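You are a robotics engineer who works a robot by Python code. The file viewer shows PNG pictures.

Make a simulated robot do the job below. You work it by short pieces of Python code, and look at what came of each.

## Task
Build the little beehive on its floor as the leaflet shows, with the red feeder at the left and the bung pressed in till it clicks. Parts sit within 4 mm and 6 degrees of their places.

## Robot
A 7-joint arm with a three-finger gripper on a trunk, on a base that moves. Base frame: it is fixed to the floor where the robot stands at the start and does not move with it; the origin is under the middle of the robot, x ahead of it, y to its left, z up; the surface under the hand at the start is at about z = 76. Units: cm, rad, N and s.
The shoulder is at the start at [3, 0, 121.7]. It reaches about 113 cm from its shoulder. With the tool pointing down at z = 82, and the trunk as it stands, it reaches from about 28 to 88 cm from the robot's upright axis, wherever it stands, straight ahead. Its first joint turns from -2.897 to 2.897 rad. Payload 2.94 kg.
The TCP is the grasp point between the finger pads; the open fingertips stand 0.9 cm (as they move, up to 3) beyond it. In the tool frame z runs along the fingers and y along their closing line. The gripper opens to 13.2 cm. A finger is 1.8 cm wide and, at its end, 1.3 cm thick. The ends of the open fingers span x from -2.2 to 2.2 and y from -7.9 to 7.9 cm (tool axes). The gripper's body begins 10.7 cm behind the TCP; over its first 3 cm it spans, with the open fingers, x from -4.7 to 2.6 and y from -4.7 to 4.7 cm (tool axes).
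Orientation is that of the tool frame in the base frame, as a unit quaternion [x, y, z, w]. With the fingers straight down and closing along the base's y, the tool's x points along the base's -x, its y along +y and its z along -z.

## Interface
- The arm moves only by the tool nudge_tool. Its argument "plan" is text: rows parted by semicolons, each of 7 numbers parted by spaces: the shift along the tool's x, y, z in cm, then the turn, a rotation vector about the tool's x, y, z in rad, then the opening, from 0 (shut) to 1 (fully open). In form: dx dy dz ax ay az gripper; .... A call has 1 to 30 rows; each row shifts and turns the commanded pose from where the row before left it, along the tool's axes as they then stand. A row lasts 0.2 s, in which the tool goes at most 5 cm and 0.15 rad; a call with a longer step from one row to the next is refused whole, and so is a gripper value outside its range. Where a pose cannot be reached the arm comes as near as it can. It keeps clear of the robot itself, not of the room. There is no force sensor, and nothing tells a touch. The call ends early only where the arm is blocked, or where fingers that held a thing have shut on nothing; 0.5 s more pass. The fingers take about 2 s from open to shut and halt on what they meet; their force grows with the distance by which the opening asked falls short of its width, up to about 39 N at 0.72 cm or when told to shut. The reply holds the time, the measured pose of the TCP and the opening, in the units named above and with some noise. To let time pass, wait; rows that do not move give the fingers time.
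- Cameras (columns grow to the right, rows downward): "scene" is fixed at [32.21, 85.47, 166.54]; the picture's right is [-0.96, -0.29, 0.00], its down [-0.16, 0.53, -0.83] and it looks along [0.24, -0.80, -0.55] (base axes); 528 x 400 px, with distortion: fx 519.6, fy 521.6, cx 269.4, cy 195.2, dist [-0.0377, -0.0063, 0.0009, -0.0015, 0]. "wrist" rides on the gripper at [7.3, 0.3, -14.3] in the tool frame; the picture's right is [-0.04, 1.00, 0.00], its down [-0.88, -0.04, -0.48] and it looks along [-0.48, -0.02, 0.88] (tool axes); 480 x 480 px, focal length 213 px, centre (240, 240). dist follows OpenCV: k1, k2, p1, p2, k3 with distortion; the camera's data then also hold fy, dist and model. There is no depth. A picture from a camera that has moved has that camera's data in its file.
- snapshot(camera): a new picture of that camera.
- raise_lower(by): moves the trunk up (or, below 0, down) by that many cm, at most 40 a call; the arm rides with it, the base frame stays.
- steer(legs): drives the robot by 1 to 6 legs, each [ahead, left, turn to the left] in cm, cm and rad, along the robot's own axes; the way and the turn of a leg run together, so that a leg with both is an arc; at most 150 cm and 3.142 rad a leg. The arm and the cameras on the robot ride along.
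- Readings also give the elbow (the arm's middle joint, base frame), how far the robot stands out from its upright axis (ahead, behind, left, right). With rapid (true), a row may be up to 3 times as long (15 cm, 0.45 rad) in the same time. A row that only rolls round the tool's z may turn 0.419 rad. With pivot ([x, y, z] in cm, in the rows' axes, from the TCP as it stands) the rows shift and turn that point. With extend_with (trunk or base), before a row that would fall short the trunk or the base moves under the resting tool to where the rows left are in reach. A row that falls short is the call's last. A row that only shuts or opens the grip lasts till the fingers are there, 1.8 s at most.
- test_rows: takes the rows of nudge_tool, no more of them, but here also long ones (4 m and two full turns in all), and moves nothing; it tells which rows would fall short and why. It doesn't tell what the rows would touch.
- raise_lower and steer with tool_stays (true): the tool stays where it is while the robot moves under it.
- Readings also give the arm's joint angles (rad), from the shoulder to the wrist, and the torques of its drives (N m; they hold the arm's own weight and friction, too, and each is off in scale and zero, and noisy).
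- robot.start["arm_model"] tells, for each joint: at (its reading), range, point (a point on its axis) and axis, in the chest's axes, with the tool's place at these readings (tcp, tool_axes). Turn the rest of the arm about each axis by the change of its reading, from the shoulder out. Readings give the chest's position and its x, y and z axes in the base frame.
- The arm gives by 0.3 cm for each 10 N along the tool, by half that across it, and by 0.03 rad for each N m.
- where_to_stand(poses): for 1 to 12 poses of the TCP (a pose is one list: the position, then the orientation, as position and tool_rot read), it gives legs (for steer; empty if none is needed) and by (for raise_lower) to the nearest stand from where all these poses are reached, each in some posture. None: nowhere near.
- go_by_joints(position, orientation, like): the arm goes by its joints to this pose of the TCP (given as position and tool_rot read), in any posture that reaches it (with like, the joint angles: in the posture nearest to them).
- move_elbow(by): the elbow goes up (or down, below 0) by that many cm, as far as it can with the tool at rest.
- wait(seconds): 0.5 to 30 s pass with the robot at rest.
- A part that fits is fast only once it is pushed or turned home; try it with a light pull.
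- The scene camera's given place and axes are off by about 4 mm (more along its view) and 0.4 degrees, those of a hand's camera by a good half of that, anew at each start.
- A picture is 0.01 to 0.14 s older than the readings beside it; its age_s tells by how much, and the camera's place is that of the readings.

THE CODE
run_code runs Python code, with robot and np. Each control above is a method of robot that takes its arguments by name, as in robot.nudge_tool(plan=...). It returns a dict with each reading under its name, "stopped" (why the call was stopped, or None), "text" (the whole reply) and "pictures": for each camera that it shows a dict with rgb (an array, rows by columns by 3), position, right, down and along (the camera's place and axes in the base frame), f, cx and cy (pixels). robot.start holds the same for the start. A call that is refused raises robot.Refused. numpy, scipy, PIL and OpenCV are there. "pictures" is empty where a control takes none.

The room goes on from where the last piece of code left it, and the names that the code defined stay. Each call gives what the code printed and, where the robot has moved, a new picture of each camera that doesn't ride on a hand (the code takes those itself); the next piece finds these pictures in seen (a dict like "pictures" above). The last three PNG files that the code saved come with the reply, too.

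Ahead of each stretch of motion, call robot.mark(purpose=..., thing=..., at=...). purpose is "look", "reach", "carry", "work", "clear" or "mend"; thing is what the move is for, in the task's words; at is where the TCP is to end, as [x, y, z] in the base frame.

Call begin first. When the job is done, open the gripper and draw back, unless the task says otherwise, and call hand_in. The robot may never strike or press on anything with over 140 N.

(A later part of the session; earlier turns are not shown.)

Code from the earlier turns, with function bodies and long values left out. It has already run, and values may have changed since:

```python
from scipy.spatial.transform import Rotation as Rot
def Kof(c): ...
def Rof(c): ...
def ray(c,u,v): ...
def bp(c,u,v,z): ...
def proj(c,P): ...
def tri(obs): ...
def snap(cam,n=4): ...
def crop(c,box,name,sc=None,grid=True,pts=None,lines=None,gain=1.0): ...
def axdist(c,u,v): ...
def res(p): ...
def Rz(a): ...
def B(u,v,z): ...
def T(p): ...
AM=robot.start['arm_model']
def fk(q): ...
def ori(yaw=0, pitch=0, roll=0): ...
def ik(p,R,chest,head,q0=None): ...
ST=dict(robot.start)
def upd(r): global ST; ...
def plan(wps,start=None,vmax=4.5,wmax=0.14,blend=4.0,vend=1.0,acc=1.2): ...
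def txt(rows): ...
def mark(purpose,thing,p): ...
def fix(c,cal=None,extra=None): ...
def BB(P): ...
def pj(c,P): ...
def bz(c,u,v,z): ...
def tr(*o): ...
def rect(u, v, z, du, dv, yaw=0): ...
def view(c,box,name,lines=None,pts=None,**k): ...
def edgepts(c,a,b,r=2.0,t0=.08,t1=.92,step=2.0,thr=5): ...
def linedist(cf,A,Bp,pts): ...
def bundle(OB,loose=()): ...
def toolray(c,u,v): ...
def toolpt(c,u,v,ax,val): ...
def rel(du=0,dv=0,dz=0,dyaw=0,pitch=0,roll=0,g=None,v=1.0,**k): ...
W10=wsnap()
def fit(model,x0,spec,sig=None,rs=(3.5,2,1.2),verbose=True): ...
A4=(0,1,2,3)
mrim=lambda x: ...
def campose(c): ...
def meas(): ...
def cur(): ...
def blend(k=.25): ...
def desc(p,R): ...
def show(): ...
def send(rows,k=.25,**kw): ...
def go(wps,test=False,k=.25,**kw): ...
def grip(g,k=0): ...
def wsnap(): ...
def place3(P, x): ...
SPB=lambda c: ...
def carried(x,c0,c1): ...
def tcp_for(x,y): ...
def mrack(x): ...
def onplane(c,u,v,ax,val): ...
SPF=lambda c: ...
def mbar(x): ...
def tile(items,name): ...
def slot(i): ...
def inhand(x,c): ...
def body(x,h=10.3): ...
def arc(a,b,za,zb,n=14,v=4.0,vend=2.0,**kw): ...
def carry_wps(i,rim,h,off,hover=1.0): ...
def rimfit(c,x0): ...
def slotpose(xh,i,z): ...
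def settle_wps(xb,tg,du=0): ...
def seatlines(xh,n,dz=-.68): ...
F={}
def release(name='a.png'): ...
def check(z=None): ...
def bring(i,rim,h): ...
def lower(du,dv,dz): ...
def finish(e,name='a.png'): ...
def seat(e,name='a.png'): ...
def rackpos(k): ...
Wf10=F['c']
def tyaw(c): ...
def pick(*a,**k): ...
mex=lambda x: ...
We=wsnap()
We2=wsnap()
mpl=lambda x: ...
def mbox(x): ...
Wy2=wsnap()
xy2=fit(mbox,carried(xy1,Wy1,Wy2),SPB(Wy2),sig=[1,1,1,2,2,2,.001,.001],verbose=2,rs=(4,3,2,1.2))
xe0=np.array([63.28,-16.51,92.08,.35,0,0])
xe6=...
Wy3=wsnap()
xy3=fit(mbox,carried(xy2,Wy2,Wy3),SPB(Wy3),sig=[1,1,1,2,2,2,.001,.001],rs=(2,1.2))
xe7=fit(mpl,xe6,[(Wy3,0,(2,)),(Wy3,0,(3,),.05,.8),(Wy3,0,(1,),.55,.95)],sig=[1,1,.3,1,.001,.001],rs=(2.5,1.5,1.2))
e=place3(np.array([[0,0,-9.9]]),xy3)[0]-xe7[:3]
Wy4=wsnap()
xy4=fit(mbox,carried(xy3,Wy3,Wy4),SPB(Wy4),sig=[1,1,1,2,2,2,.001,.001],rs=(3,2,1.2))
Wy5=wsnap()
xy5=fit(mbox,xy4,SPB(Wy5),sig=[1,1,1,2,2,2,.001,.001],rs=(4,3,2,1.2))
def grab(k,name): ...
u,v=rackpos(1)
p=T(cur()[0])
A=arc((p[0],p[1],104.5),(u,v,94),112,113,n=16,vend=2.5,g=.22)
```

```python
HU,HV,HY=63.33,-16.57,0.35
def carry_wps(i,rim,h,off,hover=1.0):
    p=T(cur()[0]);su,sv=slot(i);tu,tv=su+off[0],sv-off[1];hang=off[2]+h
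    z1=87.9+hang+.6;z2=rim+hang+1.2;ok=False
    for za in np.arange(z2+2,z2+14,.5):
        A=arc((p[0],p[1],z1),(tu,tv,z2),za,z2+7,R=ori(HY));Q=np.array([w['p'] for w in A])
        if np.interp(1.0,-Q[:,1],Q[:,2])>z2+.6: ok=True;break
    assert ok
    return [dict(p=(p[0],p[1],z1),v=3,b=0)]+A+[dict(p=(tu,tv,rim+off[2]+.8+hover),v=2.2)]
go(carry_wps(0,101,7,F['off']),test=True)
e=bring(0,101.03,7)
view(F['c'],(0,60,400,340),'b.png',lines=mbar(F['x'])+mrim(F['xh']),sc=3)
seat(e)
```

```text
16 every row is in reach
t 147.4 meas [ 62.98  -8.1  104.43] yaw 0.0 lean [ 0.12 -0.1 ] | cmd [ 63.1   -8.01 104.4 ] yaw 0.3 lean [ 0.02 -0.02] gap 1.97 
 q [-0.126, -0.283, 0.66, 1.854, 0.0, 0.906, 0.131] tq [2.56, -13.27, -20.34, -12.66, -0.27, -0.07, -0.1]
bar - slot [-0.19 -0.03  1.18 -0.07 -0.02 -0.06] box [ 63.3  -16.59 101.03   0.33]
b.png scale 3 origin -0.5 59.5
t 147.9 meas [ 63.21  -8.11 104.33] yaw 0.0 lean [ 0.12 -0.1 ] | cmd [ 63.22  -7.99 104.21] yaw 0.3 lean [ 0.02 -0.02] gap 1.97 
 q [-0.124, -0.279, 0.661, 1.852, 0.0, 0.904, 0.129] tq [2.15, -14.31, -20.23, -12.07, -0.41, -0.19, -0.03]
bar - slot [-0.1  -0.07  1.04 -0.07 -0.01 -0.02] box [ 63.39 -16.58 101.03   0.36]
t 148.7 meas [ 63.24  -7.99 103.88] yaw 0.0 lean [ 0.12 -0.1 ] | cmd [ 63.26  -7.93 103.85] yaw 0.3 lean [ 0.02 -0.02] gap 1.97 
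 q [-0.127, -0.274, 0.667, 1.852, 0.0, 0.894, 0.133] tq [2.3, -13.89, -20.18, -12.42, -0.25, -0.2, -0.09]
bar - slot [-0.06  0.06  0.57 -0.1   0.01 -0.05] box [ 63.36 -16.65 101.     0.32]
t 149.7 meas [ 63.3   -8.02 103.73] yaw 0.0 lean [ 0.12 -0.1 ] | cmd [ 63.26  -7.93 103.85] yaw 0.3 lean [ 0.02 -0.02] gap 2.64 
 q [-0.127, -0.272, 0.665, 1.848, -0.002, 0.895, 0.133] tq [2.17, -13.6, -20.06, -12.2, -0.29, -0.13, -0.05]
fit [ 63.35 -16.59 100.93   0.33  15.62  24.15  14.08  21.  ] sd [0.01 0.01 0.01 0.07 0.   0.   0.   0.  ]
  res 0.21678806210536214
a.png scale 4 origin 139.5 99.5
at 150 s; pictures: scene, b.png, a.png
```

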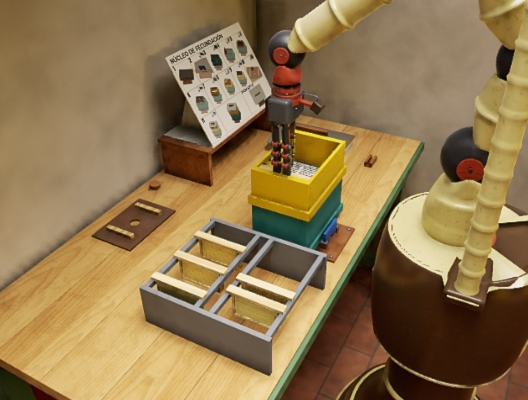

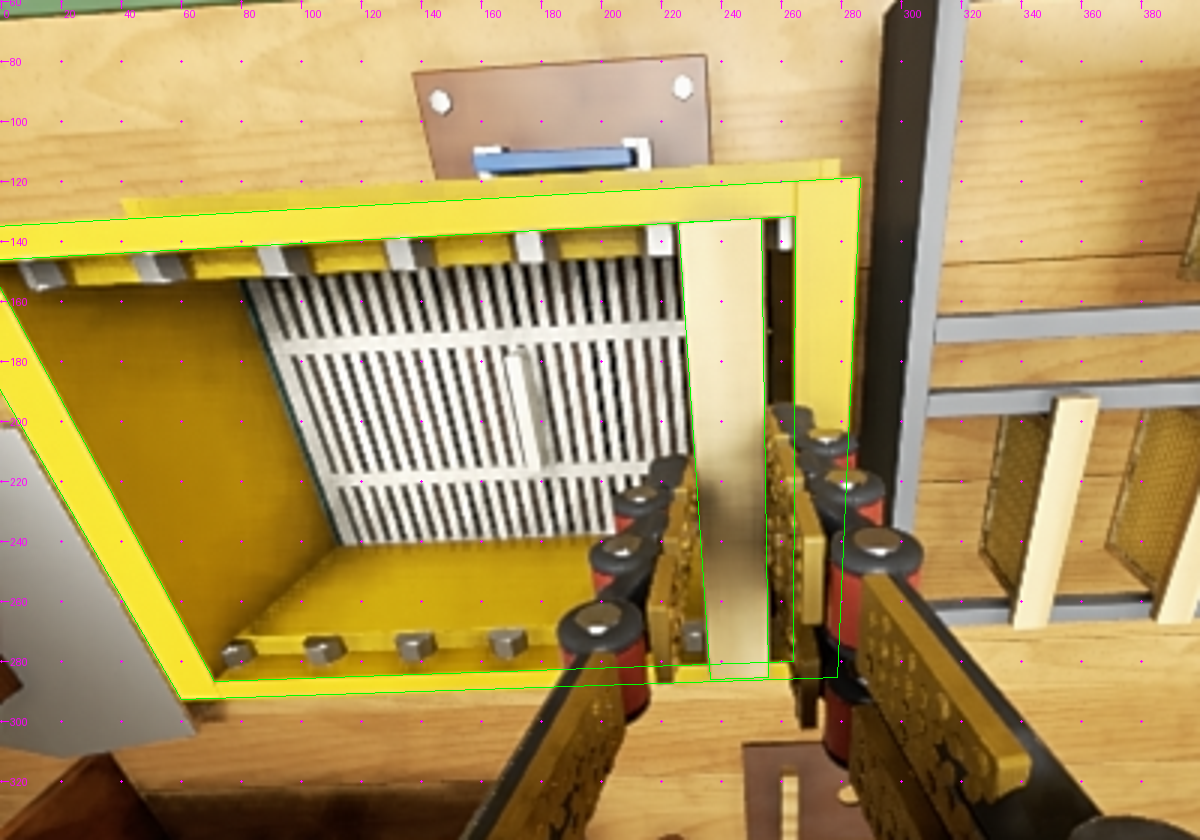

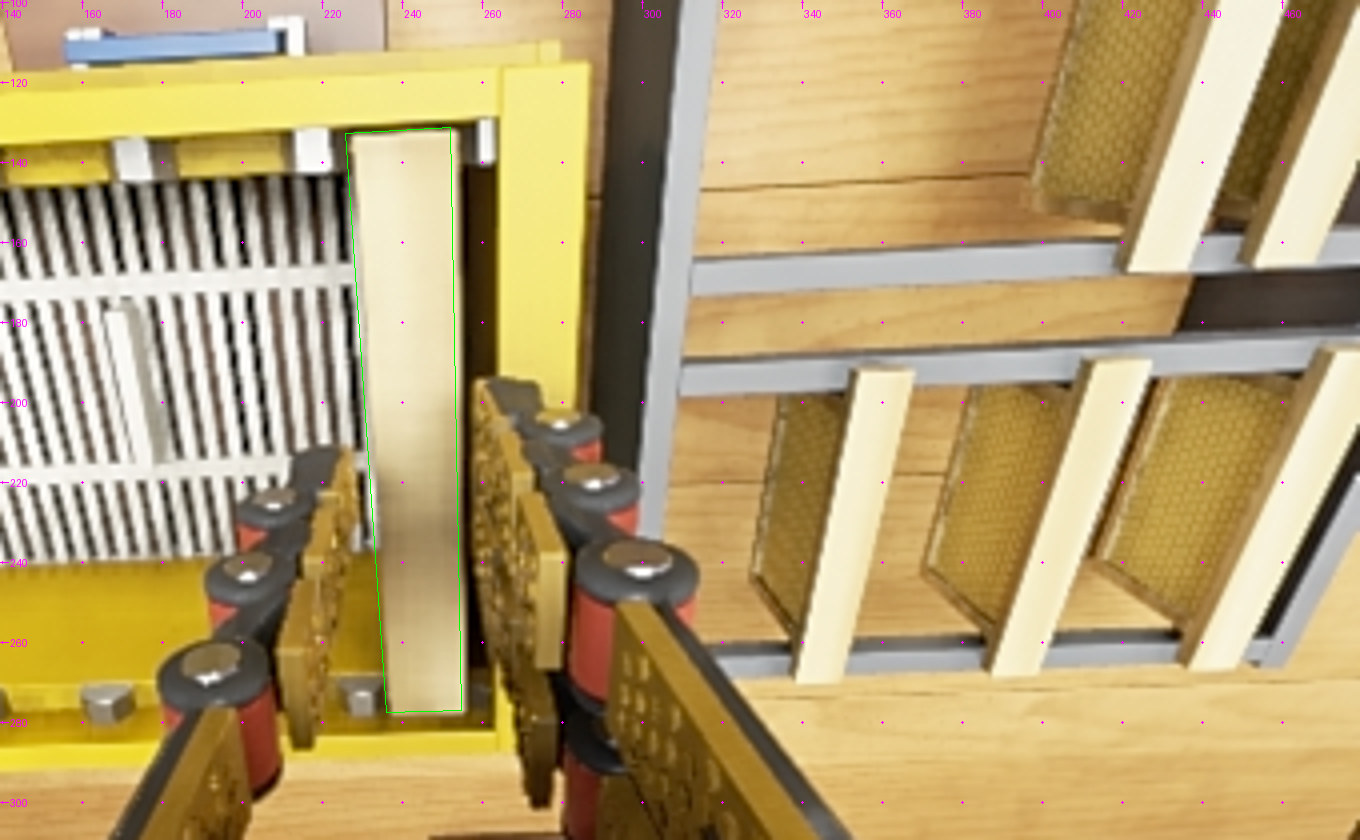

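```python
HU,HV=63.39,-16.58
def rackpos(k): return (55.13 if k<6 else 72.14),13.5+4.19*(k%6-2)
def pick(k,name,rim,zt=90.15):
    u,v=rackpos(k);p=T(cur()[0]);mark('reach',name,(u,v,zt));ok=False
    for za in np.arange(rim+8,rim+22,.5):
        A=arc(p,(u,v,93),rim+10,za,R=ori(0),g=.22,vend=2.5);Q=np.array([w['p'] for w in A])
        if np.interp(1.0,Q[:,1],Q[:,2])>rim+5: ok=True;break
    assert ok
    go(A+[dict(p=(u,v,zt),v=1.5)]);grab(k,name)
pick(7,'light super frame',101)
e=bring(1,101.0,7)
seat(e)
```

```text
t 152.8 meas [72.11  9.23 90.12] yaw 0.1 lean [-0.09 -0.24] | cmd [72.13  9.29 90.14] yaw 0.0 lean [-0.02 -0.06] gap 2.87 
 q [-0.421, 0.182, 0.714, 1.52, -0.003, 0.724, 0.428] tq [2.28, -26.07, -23.17, -10.37, -0.33, -0.19, -0.08]
t 153.7 meas [72.04  9.24 90.18] yaw 0.2 lean [-0.08 -0.35] | cmd [72.13  9.29 90.14] yaw 0.0 lean [-0.02 -0.06] gap 2.02 
 q [-0.421, 0.182, 0.714, 1.522, -0.003, 0.724, 0.429] tq [2.29, -25.81, -23.3, -10.73, -0.35, -0.13, -0.04]
fit [72.19  9.28 87.96  0.35 -0.   -0.    1.95] sd [0.02 0.01 0.07 0.11 0.01 0.01 0.02]
  res 0.19851119769883838
in hand [-0.2   0.05  2.2 ]
t 157.6 meas [ 62.93 -11.55 104.34] yaw 0.5 lean [ 0.13 -0.1 ] | cmd [ 63.08 -11.48 104.35] yaw 0.4 lean [ 0.02 -0.02] gap 2.02 
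 q [-0.04, -0.279, 0.642, 1.876, -0.002, 0.899, 0.038] tq [2.42, -13.42, -20.0, -12.79, -0.24, -0.21, -0.07]
bar - slot [-0.2  -0.07  1.15  0.44 -0.17  0.22] box [ 63.31 -16.59 100.98   0.28]
t 158.1 meas [ 63.16 -11.34 104.28] yaw 0.5 lean [ 0.13 -0.1 ] | cmd [ 63.21 -11.42 104.2 ] yaw 0.4 lean [ 0.02 -0.02] gap 2.02 
 q [-0.044, -0.274, 0.642, 1.871, -0.002, 0.897, 0.042] tq [2.1, -13.41, -19.94, -12.46, -0.34, -0.08, -0.04]
bar - slot [-0.02  0.07  1.04  0.42 -0.25  0.21] box [ 63.4  -16.52 100.99   0.27]
t 159.4 meas [ 63.21 -11.49 103.22] yaw 0.5 lean [ 0.01 -0.11] | cmd [ 63.18 -11.47 103.21] yaw 0.4 lean [ 0.02 -0.02] gap 2.02 
 q [-0.042, -0.265, 0.654, 1.874, -0.002, 0.873, 0.038] tq [1.64, -14.39, -20.34, -11.97, -0.34, -0.21, -0.01]
bar - slot [ 0.02 -0.05 -0.04  0.4  -0.17  0.22] box [ 63.36 -16.52 101.03   0.22]
t 160.1 meas [ 63.21 -11.47 103.22] yaw 0.5 lean [ 0.02 -0.23] | cmd [ 63.18 -11.47 103.21] yaw 0.4 lean [ 0.02 -0.02] gap 2.62 
 q [-0.044, -0.264, 0.654, 1.874, -0.003, 0.874, 0.042] tq [2.11, -14.26, -19.87, -11.89, -0.36, -0.13, -0.04]
fit [ 63.35 -16.52 101.02   0.22  15.62  24.15  14.08  21.  ] sd [0.01 0.01 0.01 0.07 0.   0.   0.   0.  ]
  res 0.2013354514883279
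a.png scale 4 origin 139.5 99.5
at 160 s; pictures: scene, a.png
```

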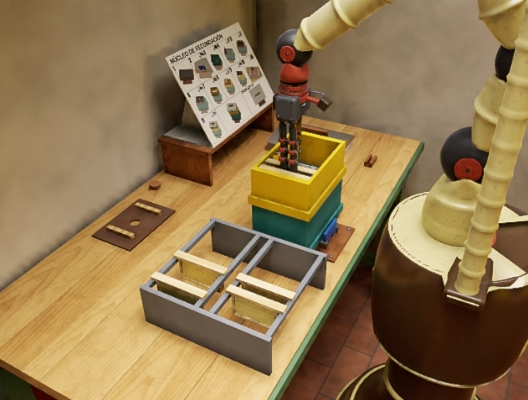

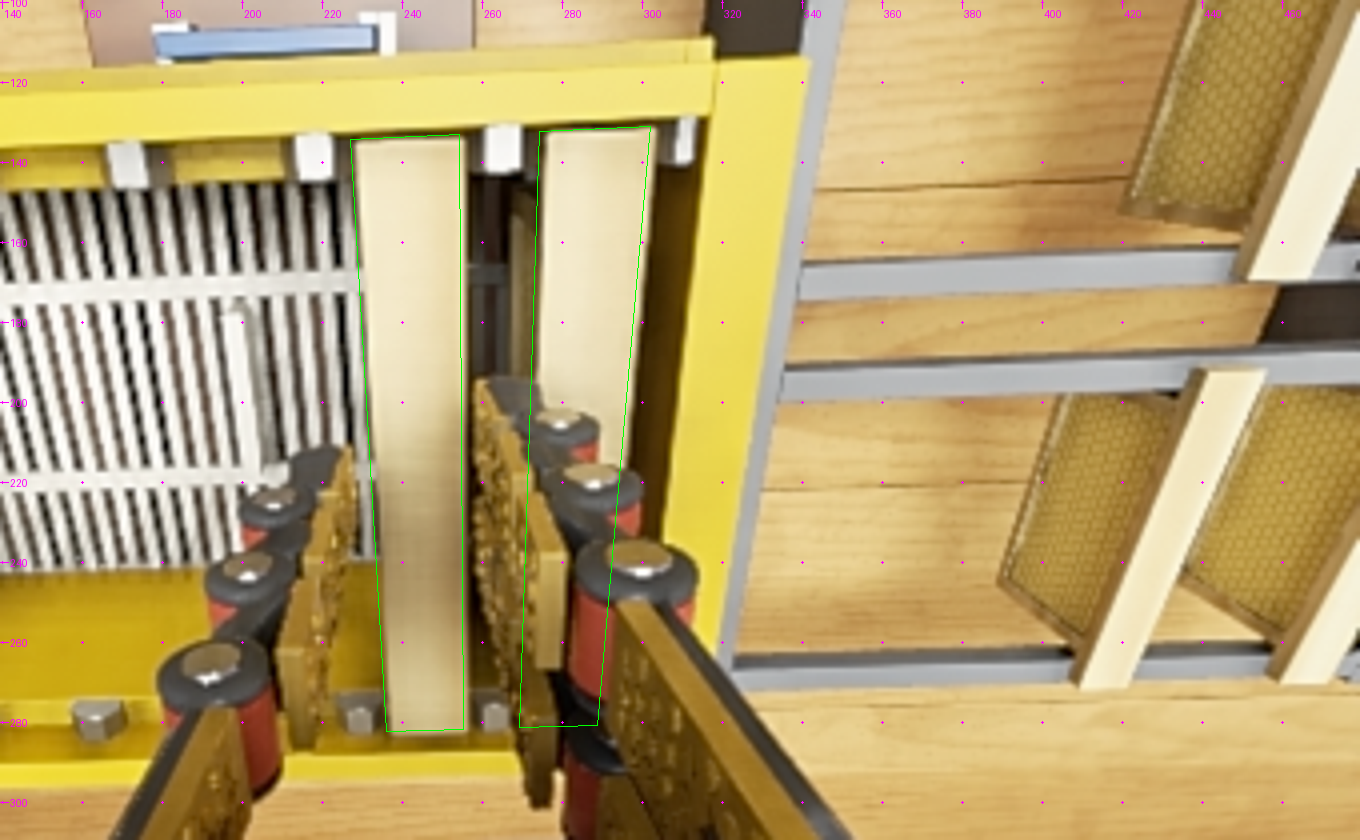

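```python
HU=63.43
pick(3,'light super frame',101)
e=bring(2,101.0,7)
seat(e)
```

```text
t 163.8 meas [55.02 17.7  90.07] yaw -0.0 lean [-0.23 -0.02] | cmd [55.1  17.69 90.13] yaw -0.0 lean [-0.06 -0.  ] gap 2.87 
 q [-0.749, -0.019, 0.775, 1.772, 0.003, 0.613, 0.75] tq [1.99, -20.68, -21.1, -9.32, -0.28, -0.16, -0.07]
t 164.9 meas [55.01 17.73 90.09] yaw -0.0 lean [0.22 0.14] | cmd [55.1  17.69 90.13] yaw -0.0 lean [-0.06 -0.  ] gap 2.02 
 q [-0.75, -0.023, 0.777, 1.775, 0.0, 0.606, 0.756] tq [2.22, -19.93, -21.33, -9.74, -0.33, -0.14, -0.06]
fit [55.15 17.83 88.01  0.19 -0.    0.    1.95] sd [0.02 0.01 0.06 0.1  0.01 0.01 0.02]
  res 0.10255491153979504
in hand [-0.15  0.05  2.1 ]
t 169.3 meas [ 63.13 -14.88 104.11] yaw -0.0 lean [0.21 0.25] | cmd [ 63.2  -14.9  104.22] yaw 0.3 lean [0.04 0.05] gap 2.02 
 q [0.042, -0.257, 0.613, 1.892, 0.005, 0.887, -0.04] tq [2.16, -14.02, -20.06, -12.55, -0.32, -0.06, -0.04]
bar - slot [-0.03  0.06  1.07 -0.13  0.01  0.07] box [ 63.31 -16.54 100.99   0.33]
t 170.4 meas [ 63.14 -15.01 103.26] yaw -0.0 lean [0.09 0.24] | cmd [ 63.19 -14.94 103.3 ] yaw 0.3 lean [0.04 0.05] gap 2.02 
 q [0.045, -0.25, 0.625, 1.897, 0.005, 0.864, -0.042] tq [2.75, -14.13, -19.85, -12.35, -0.4, -0.12, -0.09]
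bar - slot [-0.12 -0.05  0.11 -0.14  0.12  0.04] box [ 63.35 -16.53 101.03   0.35]
t 171.4 meas [ 63.09 -14.98 103.19] yaw 0.2 lean [0.1  0.13] | cmd [ 63.19 -14.94 103.3 ] yaw 0.3 lean [0.04 0.05] gap 2.62 
 q [0.044, -0.248, 0.625, 1.895, 0.003, 0.866, -0.045] tq [2.38, -13.85, -19.63, -11.92, -0.32, -0.14, -0.05]
fit [ 63.35 -16.56 101.01   0.29  15.62  24.15  14.08  21.  ] sd [0.01 0.01 0.01 0.07 0.   0.   0.   0.  ]
  res 0.10644981641399823
a.png scale 4 origin 139.5 99.5
at 171 s; pictures: scene, a.png
```

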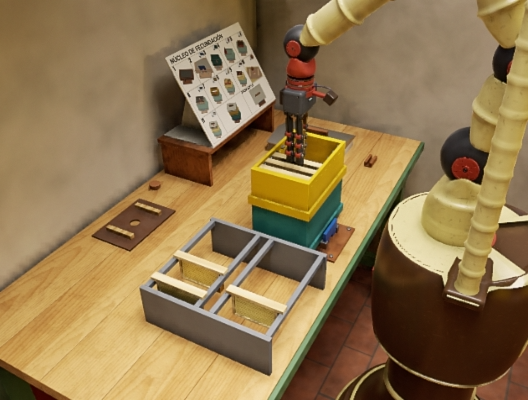

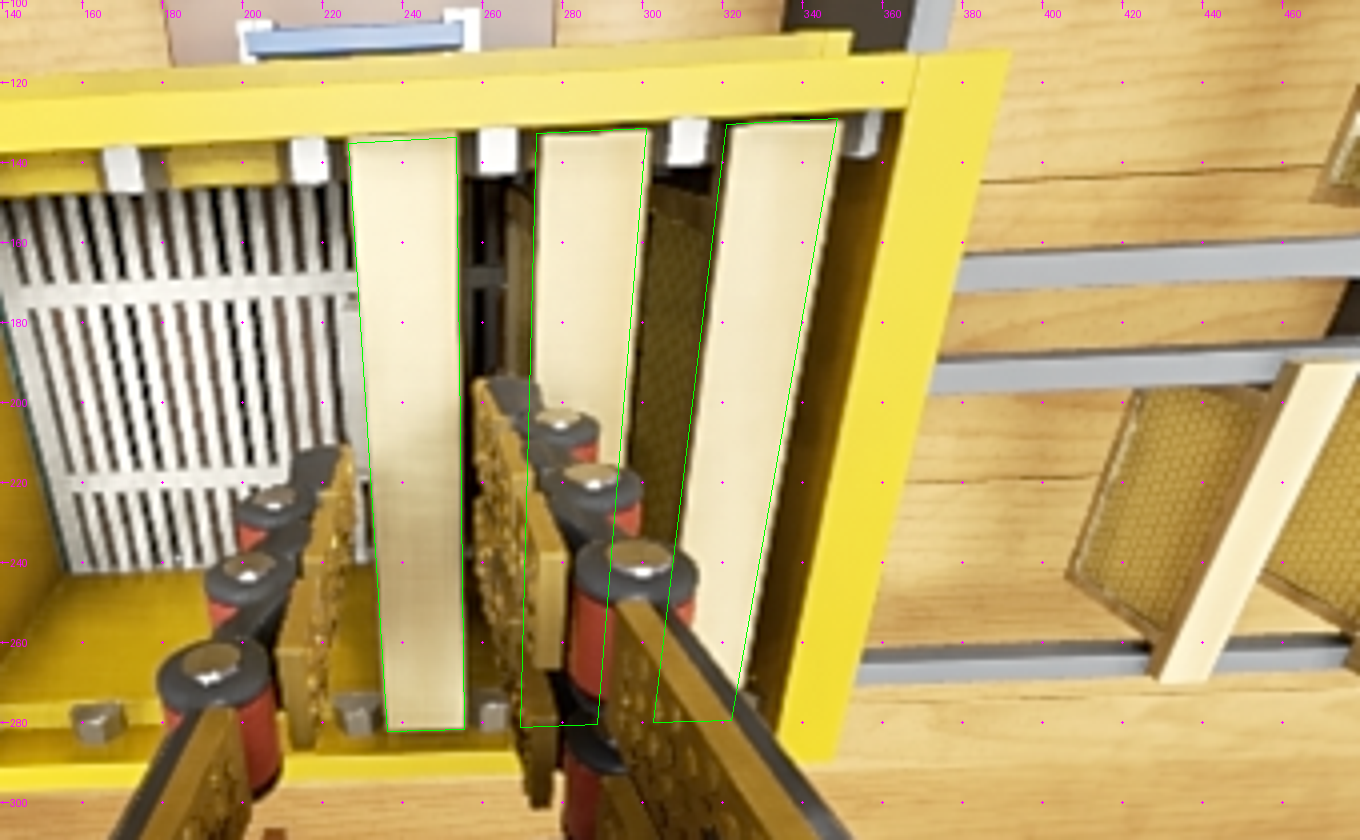

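```python
pick(9,'light super frame',101)
e=bring(3,101.0,7)
seat(e)
```

```text
t 175.0 meas [72.1  17.59 90.17] yaw 0.2 lean [0. 0.] | cmd [72.13 17.67 90.16] yaw 0.1 lean [0. 0.] gap 2.88 
 q [-0.55, 0.295, 0.627, 1.456, 0.002, 0.759, 0.55] tq [2.67, -29.08, -23.82, -10.93, -0.25, -0.21, -0.09]
t 176.2 meas [72.12 17.64 90.2 ] yaw -0.2 lean [-0.11 -0.01] | cmd [72.13 17.67 90.16] yaw 0.1 lean [0. 0.] gap 2.0 
 q [-0.55, 0.297, 0.625, 1.454, 0.002, 0.763, 0.559] tq [2.16, -28.66, -23.95, -11.16, -0.38, -0.16, -0.02]
fit [72.22 17.73 87.87 -0.06 -0.    0.    1.96] sd [0.02 0.01 0.08 0.11 0.01 0.01 0.02]
  res 0.1383094410261761
in hand [-0.15  0.05  2.3 ]
t 180.8 meas [ 63.21 -18.37 104.46] yaw 0.3 lean [0.1  0.13] | cmd [ 63.24 -18.36 104.45] yaw 0.3 lean [0.02 0.03] gap 2.0 
 q [0.127, -0.243, 0.588, 1.89, 0.002, 0.901, -0.127] tq [1.98, -14.26, -20.03, -12.39, -0.35, -0.03, -0.05]
bar - slot [-0.03 -0.05  1.15  0.17 -0.14  0.16] box [ 63.31 -16.54 101.02   0.33]
t 181.9 meas [ 63.21 -18.32 103.35] yaw 0.3 lean [0.1  0.13] | cmd [ 63.22 -18.32 103.26] yaw 0.3 lean [0.02 0.03] gap 2.0 
 q [0.127, -0.236, 0.602, 1.897, 0.003, 0.874, -0.129] tq [2.51, -14.64, -19.71, -11.86, -0.29, -0.17, -0.06]
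bar - slot [-0.05 -0.04  0.01  0.18 -0.15  0.19] box [ 63.37 -16.59 100.96   0.37]
t 182.9 meas [ 63.13 -18.32 103.19] yaw 0.3 lean [-0.01  0.11] | cmd [ 63.22 -18.32 103.26] yaw 0.3 lean [0.02 0.03] gap 2.64 
 q [0.126, -0.236, 0.602, 1.897, 0.002, 0.874, -0.126] tq [2.43, -13.92, -19.54, -12.15, -0.32, -0.08, -0.06]
fit [ 63.31 -16.6  100.92   0.37  15.62  24.15  14.08  21.  ] sd [0.01 0.01 0.01 0.07 0.   0.   0.   0.  ]
  res 0.1034496057274165
a.png scale 4 origin 139.5 99.5
at 183 s; pictures: scene, a.png
```

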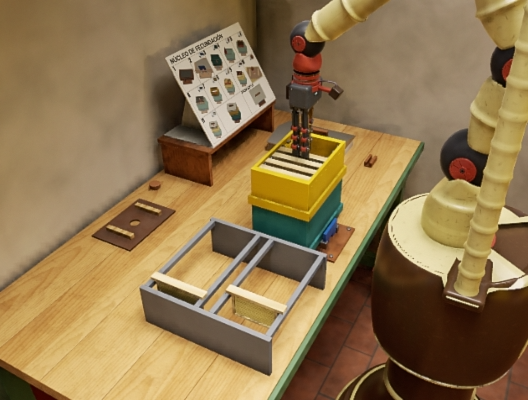

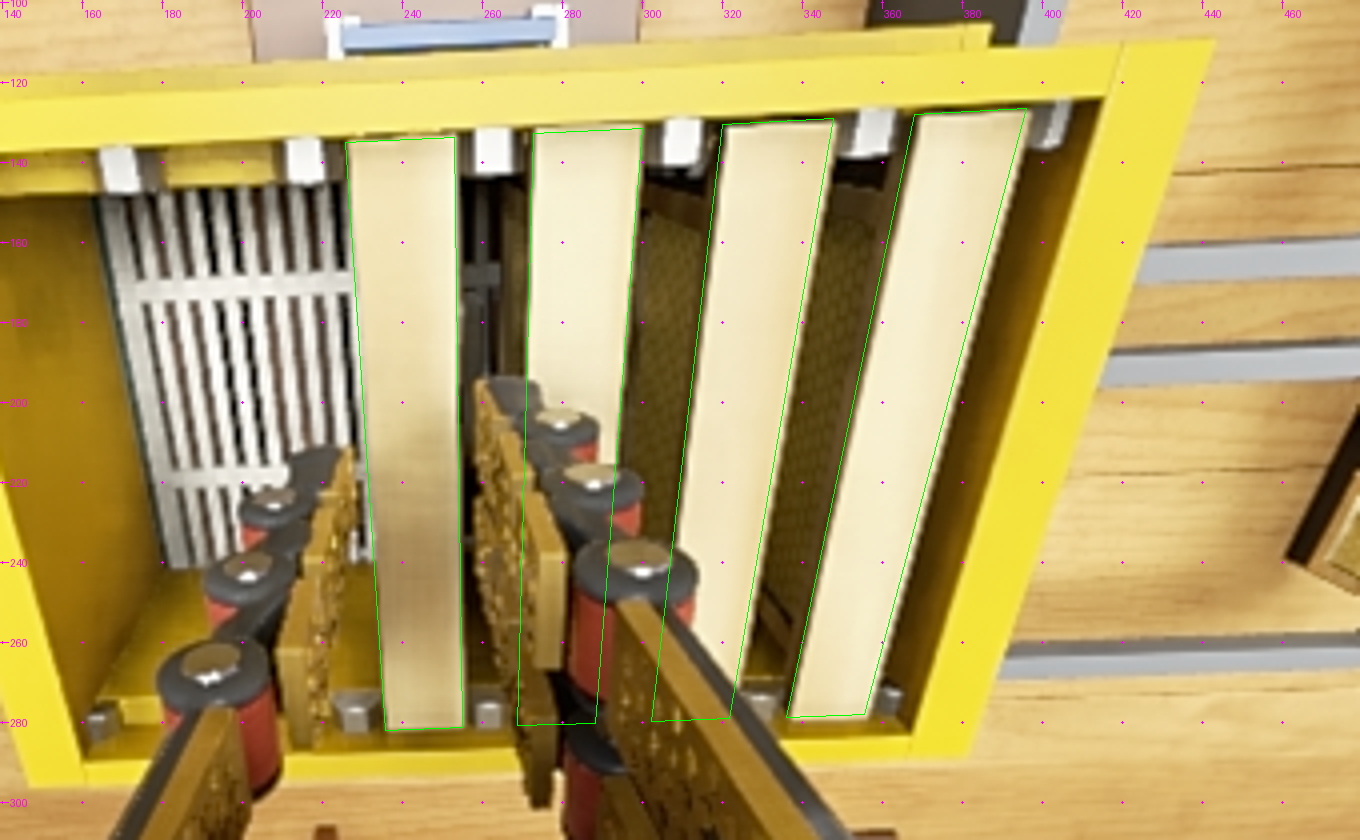

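```python
pick(4,'light super frame',101)
e=bring(4,101.0,7)
seat(e)
```

```text
t 187.0 meas [55.21 21.79 90.12] yaw -0.2 lean [-0.1  -0.12] | cmd [55.15 21.86 90.14] yaw -0.1 lean [-0.03 -0.03] gap 2.9 
 q [-0.81, 0.066, 0.703, 1.731, 0.0, 0.641, 0.819] tq [2.46, -22.16, -21.28, -9.67, -0.31, -0.22, -0.07]
t 187.9 meas [55.05 21.87 90.19] yaw -0.2 lean [-0.22 -0.14] | cmd [55.15 21.86 90.14] yaw -0.1 lean [-0.03 -0.03] gap 1.99 
 q [-0.812, 0.066, 0.703, 1.731, 0.002, 0.642, 0.82] tq [2.11, -21.74, -21.6, -9.88, -0.42, -0.16, -0.01]
fit [55.05 21.96 87.96  0.01  0.    0.    1.96] sd [0.02 0.01 0.06 0.11 0.01 0.01 0.02]
  res 0.11647632797080595
in hand [-0.12  0.05  2.29]
t 192.9 meas [ 63.23 -21.76 104.42] yaw 0.3 lean [0.1  0.13] | cmd [ 63.28 -21.79 104.43] yaw 0.3 lean [0.02 0.02] gap 1.99 
 q [0.206, -0.213, 0.567, 1.887, 0.003, 0.899, -0.208] tq [1.89, -15.1, -19.94, -11.97, -0.37, -0.05, -0.06]
bar - slot [ 0.08  0.03  1.09  0.16 -0.33  0.18] box [ 63.25 -16.54 101.04   0.38]
t 193.3 meas [ 63.3  -21.81 104.41] yaw 0.3 lean [0.1  0.13] | cmd [ 63.16 -21.82 104.35] yaw 0.3 lean [0.02 0.02] gap 1.99 
 q [0.208, -0.215, 0.567, 1.888, 0.003, 0.897, -0.209] tq [2.62, -15.04, -19.67, -12.08, -0.27, -0.17, -0.07]
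bar - slot [ 0.   -0.01  1.03  0.18 -0.36  0.26] box [ 63.39 -16.58 101.11   0.39]
t 194.5 meas [ 63.08 -21.8  103.34] yaw 0.3 lean [0.1  0.13] | cmd [ 63.12 -21.81 103.28] yaw 0.3 lean [0.02 0.02] gap 1.99 
 q [0.208, -0.209, 0.579, 1.895, 0.003, 0.873, -0.209] tq [2.0, -14.94, -20.03, -12.33, -0.31, -0.06, -0.06]
bar - slot [-0.12 -0.01 -0.01  0.19 -0.3   0.22] box [ 63.27 -16.54 101.07   0.39]
t 195.2 meas [ 63.1  -21.8  103.32] yaw 0.3 lean [0.11 0.01] | cmd [ 63.12 -21.81 103.28] yaw 0.3 lean [0.02 0.02] gap 2.6 
 q [0.208, -0.208, 0.579, 1.895, 0.002, 0.873, -0.209] tq [2.24, -14.66, -19.67, -11.87, -0.33, -0.09, -0.05]
fit [ 63.26 -16.55 101.06   0.38  15.62  24.15  14.08  21.  ] sd [0.01 0.01 0.01 0.07 0.   0.   0.   0.  ]
  res 0.102222229848329
a.png scale 4 origin 139.5 99.5
at 195 s; pictures: scene, a.png
```

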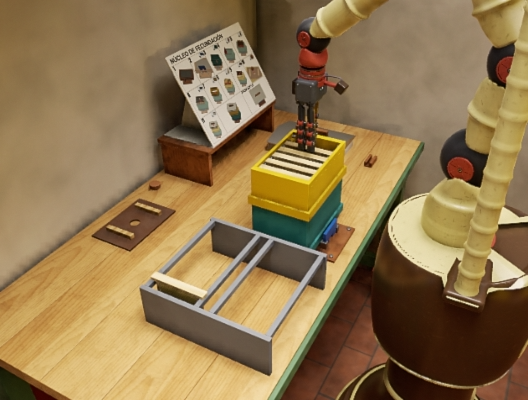

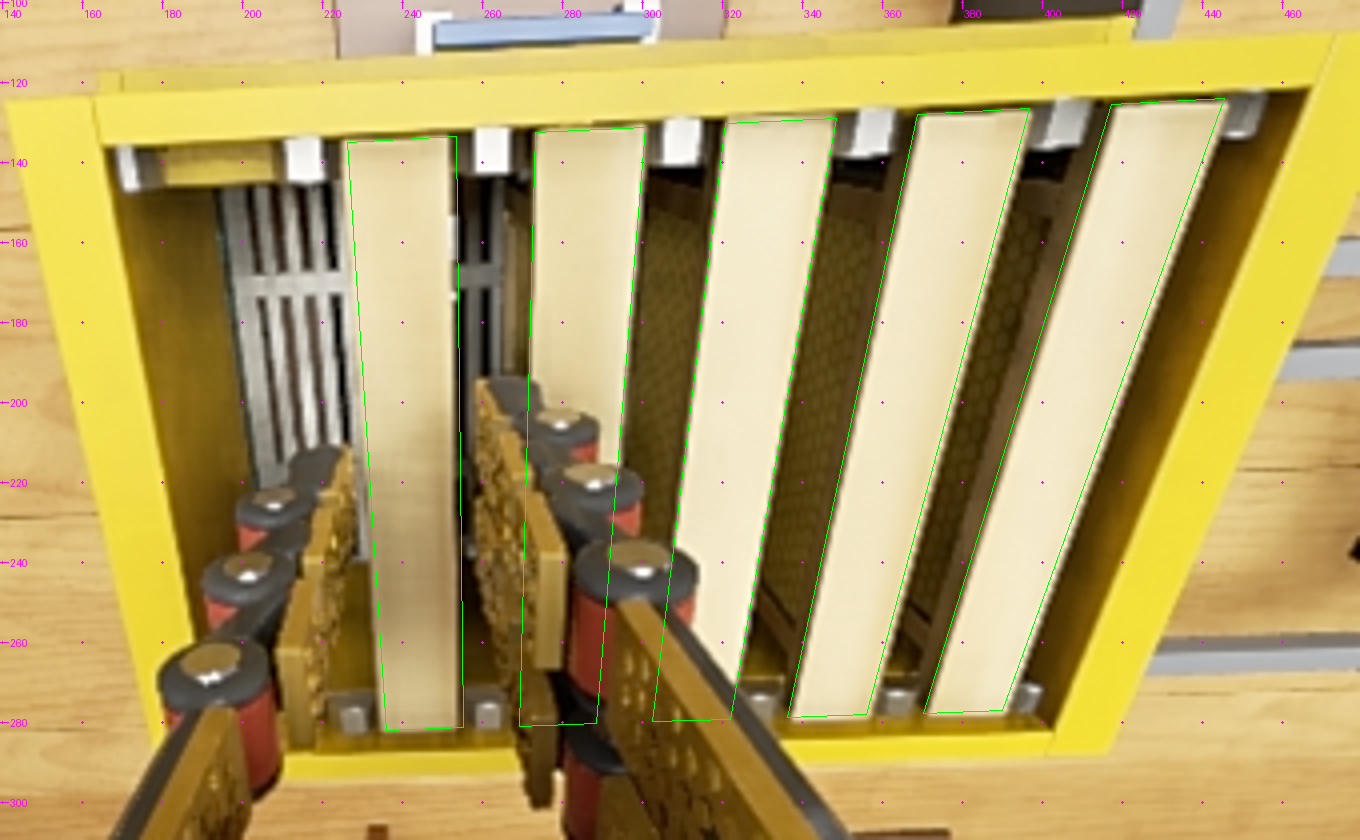

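```python
HU=63.37
pick(11,'light super frame',101,zt=90.17)
e=bring(5,101.0,7)
seat(e)
Sx=snap('scene',8)
xC=fit(mex,[106.15,2.45,76.95,0.3,13.7,20.6],[(We,0,(1,2,3)),(W10,0,(2,)),(W10,0,(1,),.1,.95),(Sx,0,(2,3)),(Wf10,0,(3,),.4,.95),(We2,0,(3,),.4,.95)],verbose=2,rs=(3,2,1.2),sig=[3,3,3,3,.05,.05])
tile([(We,(60,260,270,365),5,dict(lines=mex(xC))),(W10,(0,165,150,325),4,dict(lines=mex(xC)))],'b.png')
print('table back',bz(We,100,357,76.45),bz(Sx,100,215,76.45))
```

```text
t 199.7 meas [71.89 26.07 90.32] yaw -0.1 lean [-0.01  0.11] | cmd [72.08 26.07 90.21] yaw -0.0 lean [0.   0.03] gap 2.87 
 q [-0.663, 0.419, 0.539, 1.351, 0.002, 0.826, 0.672] tq [2.38, -31.92, -24.32, -11.41, -0.32, -0.22, -0.1]
t 200.8 meas [72.07 26.09 90.27] yaw -0.1 lean [0. 0.] | cmd [72.08 26.07 90.21] yaw -0.0 lean [0.   0.03] gap 1.98 
 q [-0.663, 0.421, 0.538, 1.349, 0.0, 0.829, 0.672] tq [2.1, -31.9, -24.62, -11.71, -0.37, -0.22, -0.04]
fit [72.12 26.19 88.01  0.02  0.   -0.    1.95] sd [0.02 0.01 0.09 0.11 0.01 0.01 0.02]
  res 0.1277038990769517
in hand [-0.1   0.05  2.3 ]
t 206.3 meas [ 63.35 -25.36 104.49] yaw 0.3 lean [0.11 0.01] | cmd [ 63.28 -25.28 104.46] yaw 0.3 lean [0.02 0.  ] gap 1.98 
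 q [0.29, -0.194, 0.555, 1.873, 0.005, 0.902, -0.293] tq [2.97, -14.39, -19.66, -12.54, -0.28, -0.2, -0.1]
bar - slot [-0.03 -0.08  1.24  0.22 -0.13  0.08] box [ 63.31 -16.58 101.01   0.38]
t 207.2 meas [ 63.35 -25.43 103.78] yaw 0.3 lean [0.1  0.13] | cmd [ 63.27 -25.21 103.8 ] yaw 0.3 lean [0.02 0.  ] gap 1.98 
 q [0.288, -0.187, 0.564, 1.874, 0.005, 0.887, -0.293] tq [2.57, -16.03, -19.94, -12.0, -0.27, -0.16, -0.07]
bar - slot [ 0.   -0.04  0.49  0.22 -0.14  0.21] box [ 63.29 -16.56 101.05   0.37]
t 208.0 meas [ 63.27 -25.31 103.87] yaw 0.3 lean [0. 0.] | cmd [ 63.27 -25.21 103.8 ] yaw 0.3 lean [0.02 0.  ] gap 2.63 
 q [0.288, -0.188, 0.564, 1.876, 0.005, 0.888, -0.29] tq [2.28, -14.82, -19.99, -12.33, -0.3, -0.1, -0.09]
fit [ 63.28 -16.61 100.97   0.33  15.62  24.15  14.08  21.  ] sd [0.01 0.01 0.02 0.08 0.   0.   0.   0.  ]
  res 0.19617267692823281
a.png scale 4 origin 139.5 99.5
fit [106.34   2.41  76.82   0.46  13.7   20.62] sd [0.07 0.03 0.05 0.24 0.05 0.05]
  res [(0, 1, 25, -0.2), (0, 2, 21, -0.5), (0, 3, 25, 0.3), (0, 2, 25, 0.0), (0, 1, 25, 0.7), (0, 2, 25, 0.3), (0, 3, 16, -0.6), (0, 3, 12, 0.1), (0, 3, 21, -0.8)]
_t.png scale 5 origin 59.5 259.5
_t.png scale 4 origin -0.5 164.5
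table back [117.87 -15.36  76.45] [117.85   3.84  76.45]
at 208 s; pictures: scene, a.png, b.png
```

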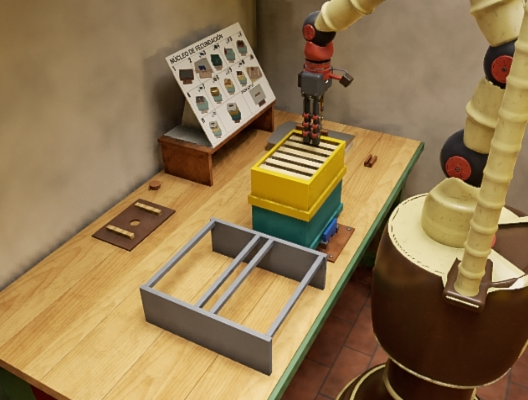

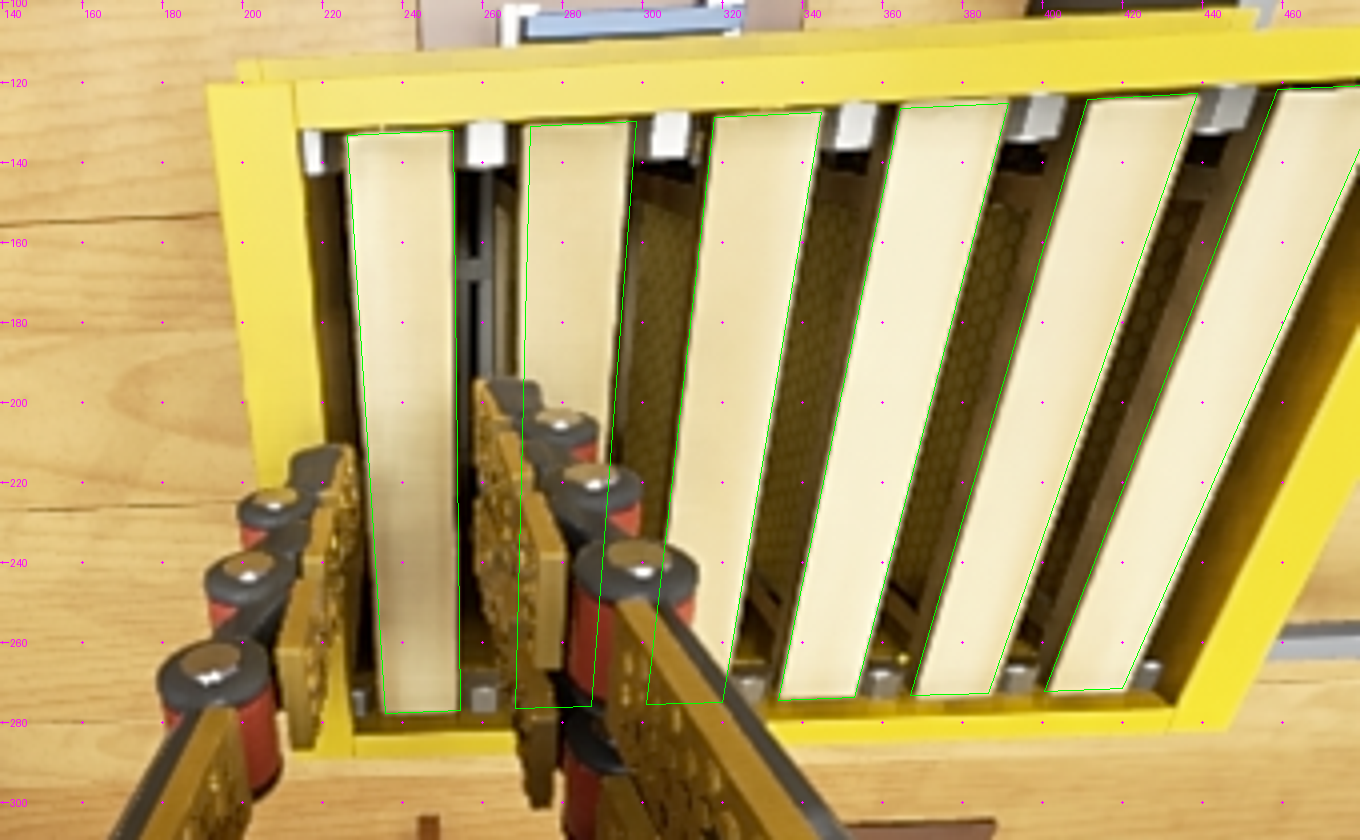

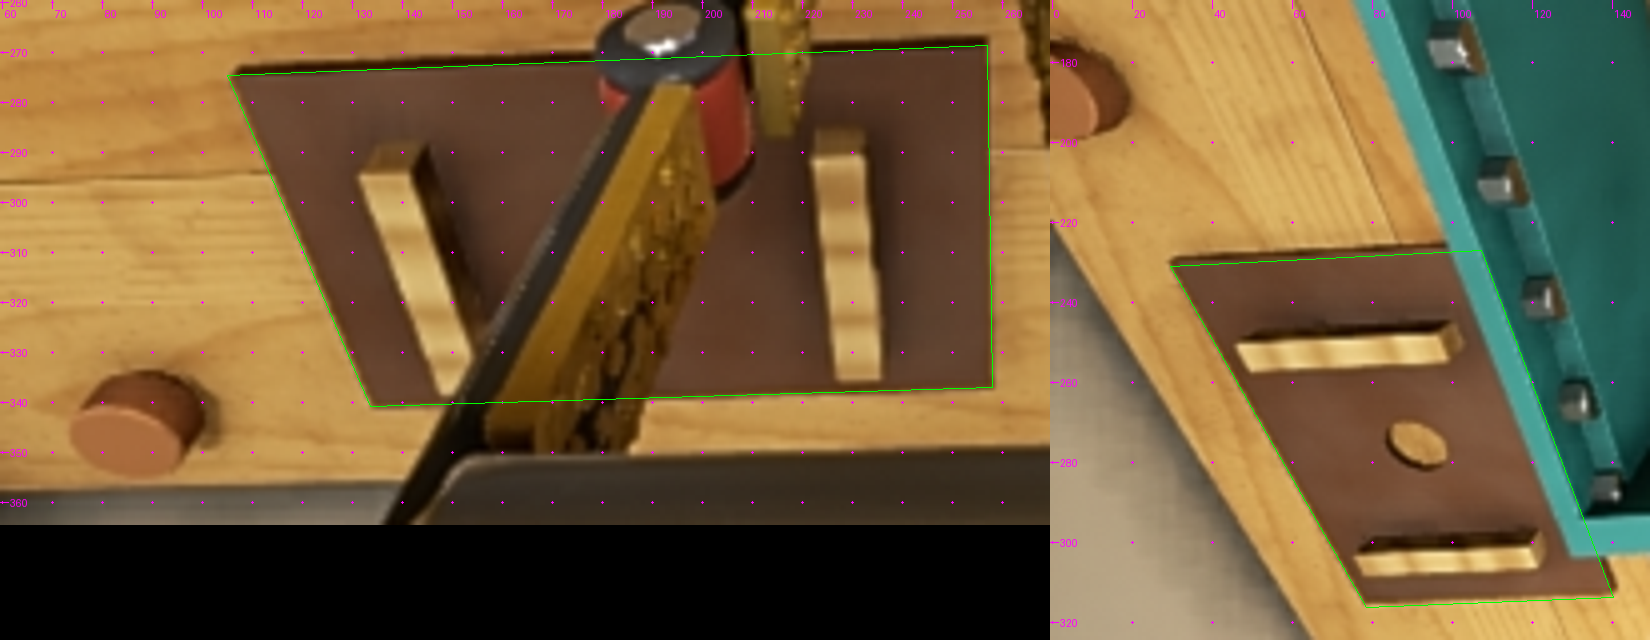

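```python
def joints(q):
    R=np.eye(3);t=np.zeros(3);out=[]
    for i in range(7):
        a=np.array(AM['axis'][i]);a=a/np.linalg.norm(a);p=np.array(AM['point'][i]);out.append(R@p+t)
        Ri=Rot.from_rotvec(a*(q[i]-AM['at'][i])).as_matrix();t=t+R@(p-Ri@p);R=R@Ri
    return T(np.array(out)@np.array(ST['chest axes'])+ST['chest position'])
ch=np.array(ST['chest position']);hd=ST['robot x, y, heading'][2];print(T(ch),ST['trunk travel left (down, up)'],T(ST['elbow']),joints(ST['joint angles'])[3])
for k,(p,R) in {'cleat':((106.3,-3.65,80),ori(.4)),'cleat-1':((105.3,-3.65,80),ori(.4)),'bung12':((111,-13.3,80.5),ori(0,12)),'bung18':((110.5,-13.3,80.5),ori(0,18)),'bung25':((110.2,-13.3,80.5),ori(0,25))}.items():
    for q3 in (0,.6):
        q,er=ik(B(*p),R,ch,hd,[0,1.2-q3,q3,.6,0,1,0]);print(k,q,round(er,3),joints(q)[[2,3,5]].ravel())
go(arc(T(cur()[0]),(106,-3.65,86),113,108,R=ori(.4),g=.25)+[dict(p=(106,-3.65,80))],test=True)
tile([(We,(65,322,115,365),12,dict(gain=1.5)),(Sx,(140,172,170,197),20,dict(gain=1.5))],'a.png')
```

```text
[ 19.19 -13.54 112.3 ] [-19.2, 34.8] [ 29.55 -15.83 153.34] [ 29.35 -15.56 153.66]
cleat [-0.11  1.4  -0.01  0.53  0.    1.23  0.11] 0.0 [ 43.64 -10.81 116.3   66.23  -8.15 116.41 106.25  -3.44 106.55]
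cleat [-0.11  1.34  0.19  0.33  0.    1.29  0.11] 0.0 [ 43.4  -10.84 117.47  65.76  -8.21 114.26 106.25  -3.44 106.55]
cleat-1 [-0.11  1.32  0.03  0.61  0.    1.18  0.11] 0.0 [ 43.28 -10.82 117.94  65.86  -8.13 118.69 105.25  -3.44 106.55]
cleat-1 [-0.11  1.25  0.29  0.37  0.    1.24  0.11] 0.0 [ 42.83 -10.87 119.5   65.16  -8.22 116.09 105.25  -3.44 106.55]
bung12 [0.   1.29 0.07 0.63 0.   0.95 0.  ] 0.0 [ 43.24 -13.31 118.65  65.98 -13.23 119.39 105.4  -13.09 106.46]
bung12 [0.   1.21 0.34 0.36 0.   1.02 0.  ] 0.0 [ 42.71 -13.31 120.26  65.13 -13.23 116.44 105.4  -13.09 106.46]
bung18 [0.   1.14 0.17 0.81 0.   0.71 0.  ] 0.0 [ 42.06 -13.31 121.82  64.73 -13.22 123.59 102.19 -13.1  105.75]
bung18 [0.   1.02 0.55 0.44 0.   0.81 0.  ] 0.0 [ 40.83 -13.31 124.11  63.18 -13.23 119.86 102.19 -13.1  105.75]
bung25 [0.   1.03 0.26 0.94 0.   0.49 0.  ] 0.0 [ 40.89 -13.31 124.01  63.52 -13.22 126.31  98.84 -13.11 104.55]
bung25 [0.   0.88 0.71 0.52 0.   0.6  0.  ] 0.0 [ 38.97 -13.31 126.7   61.25 -13.24 122.12  98.84 -13.11 104.55]
23 every row is in reach
_t.png scale 12 origin 64.5 321.5
_t.png scale 20 origin 139.5 171.5
at 208 s; pictures: scene, a.png
```

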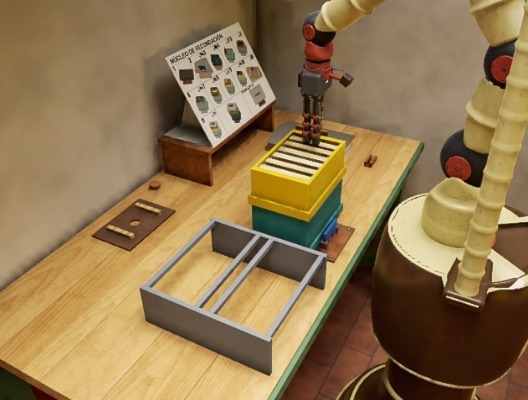

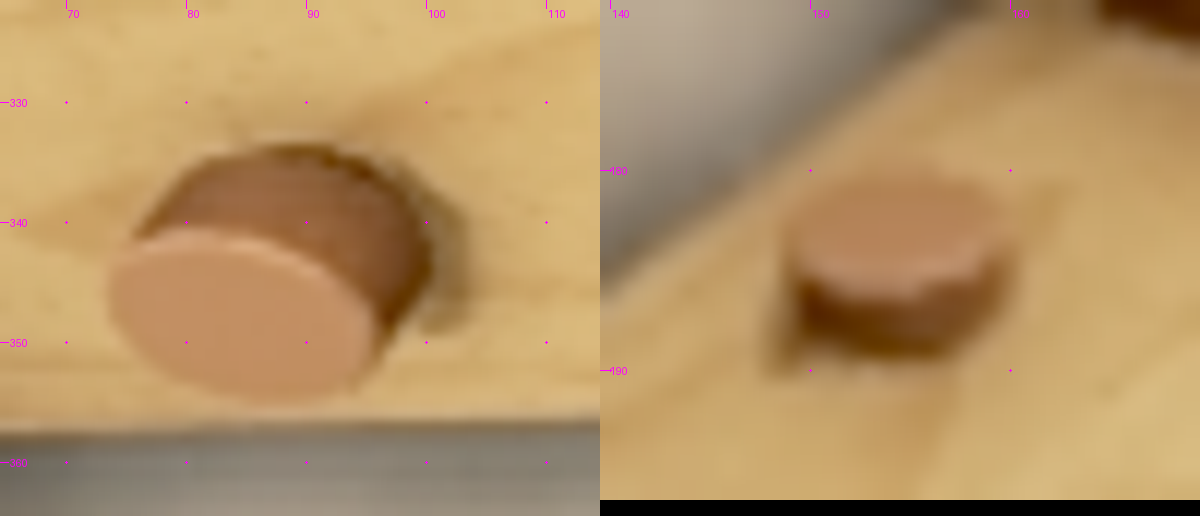

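```python
mark('reach','crown board',(105.8,-3.65,80))
go(arc(T(cur()[0]),(105.8,-3.65,85),113,106,R=ori(.4),g=.23),k=.25)
Wc=wsnap()
print(T(ST['elbow']))
xC=fit(mex,xC,[(Wc,0,A4)],verbose=2,rs=(3,2,1.2),sig=[3,3,3,3,.2,.001])
view(Wc,(0,90,460,330),'a.png',sc=3,lines=mex(xC))
```

```text
t 212.5 meas [106.01  -3.63  85.08] yaw 0.2 lean [-0.02  0.23] | cmd [105.85  -3.65  85.02] yaw 0.4 lean [-0.01  0.06] gap 2.99 
 q [-0.112, 1.18, 0.159, 0.564, 0.002, 1.232, 0.11] tq [2.46, -44.4, -28.47, -14.33, -0.29, -0.03, -0.07]
[ 64.88  -8.51 122.17]
fit [106.54   2.25  76.98   0.34  13.8   20.62] sd [0.02 0.02 0.03 0.13 0.04 0.  ]
  res [(0, 0, 25, -0.0), (0, 1, 25, 0.0), (0, 2, 20, -0.0), (0, 3, 22, 0.0)]
a.png scale 3 origin -0.5 89.5
at 212 s; pictures: scene, a.png
```

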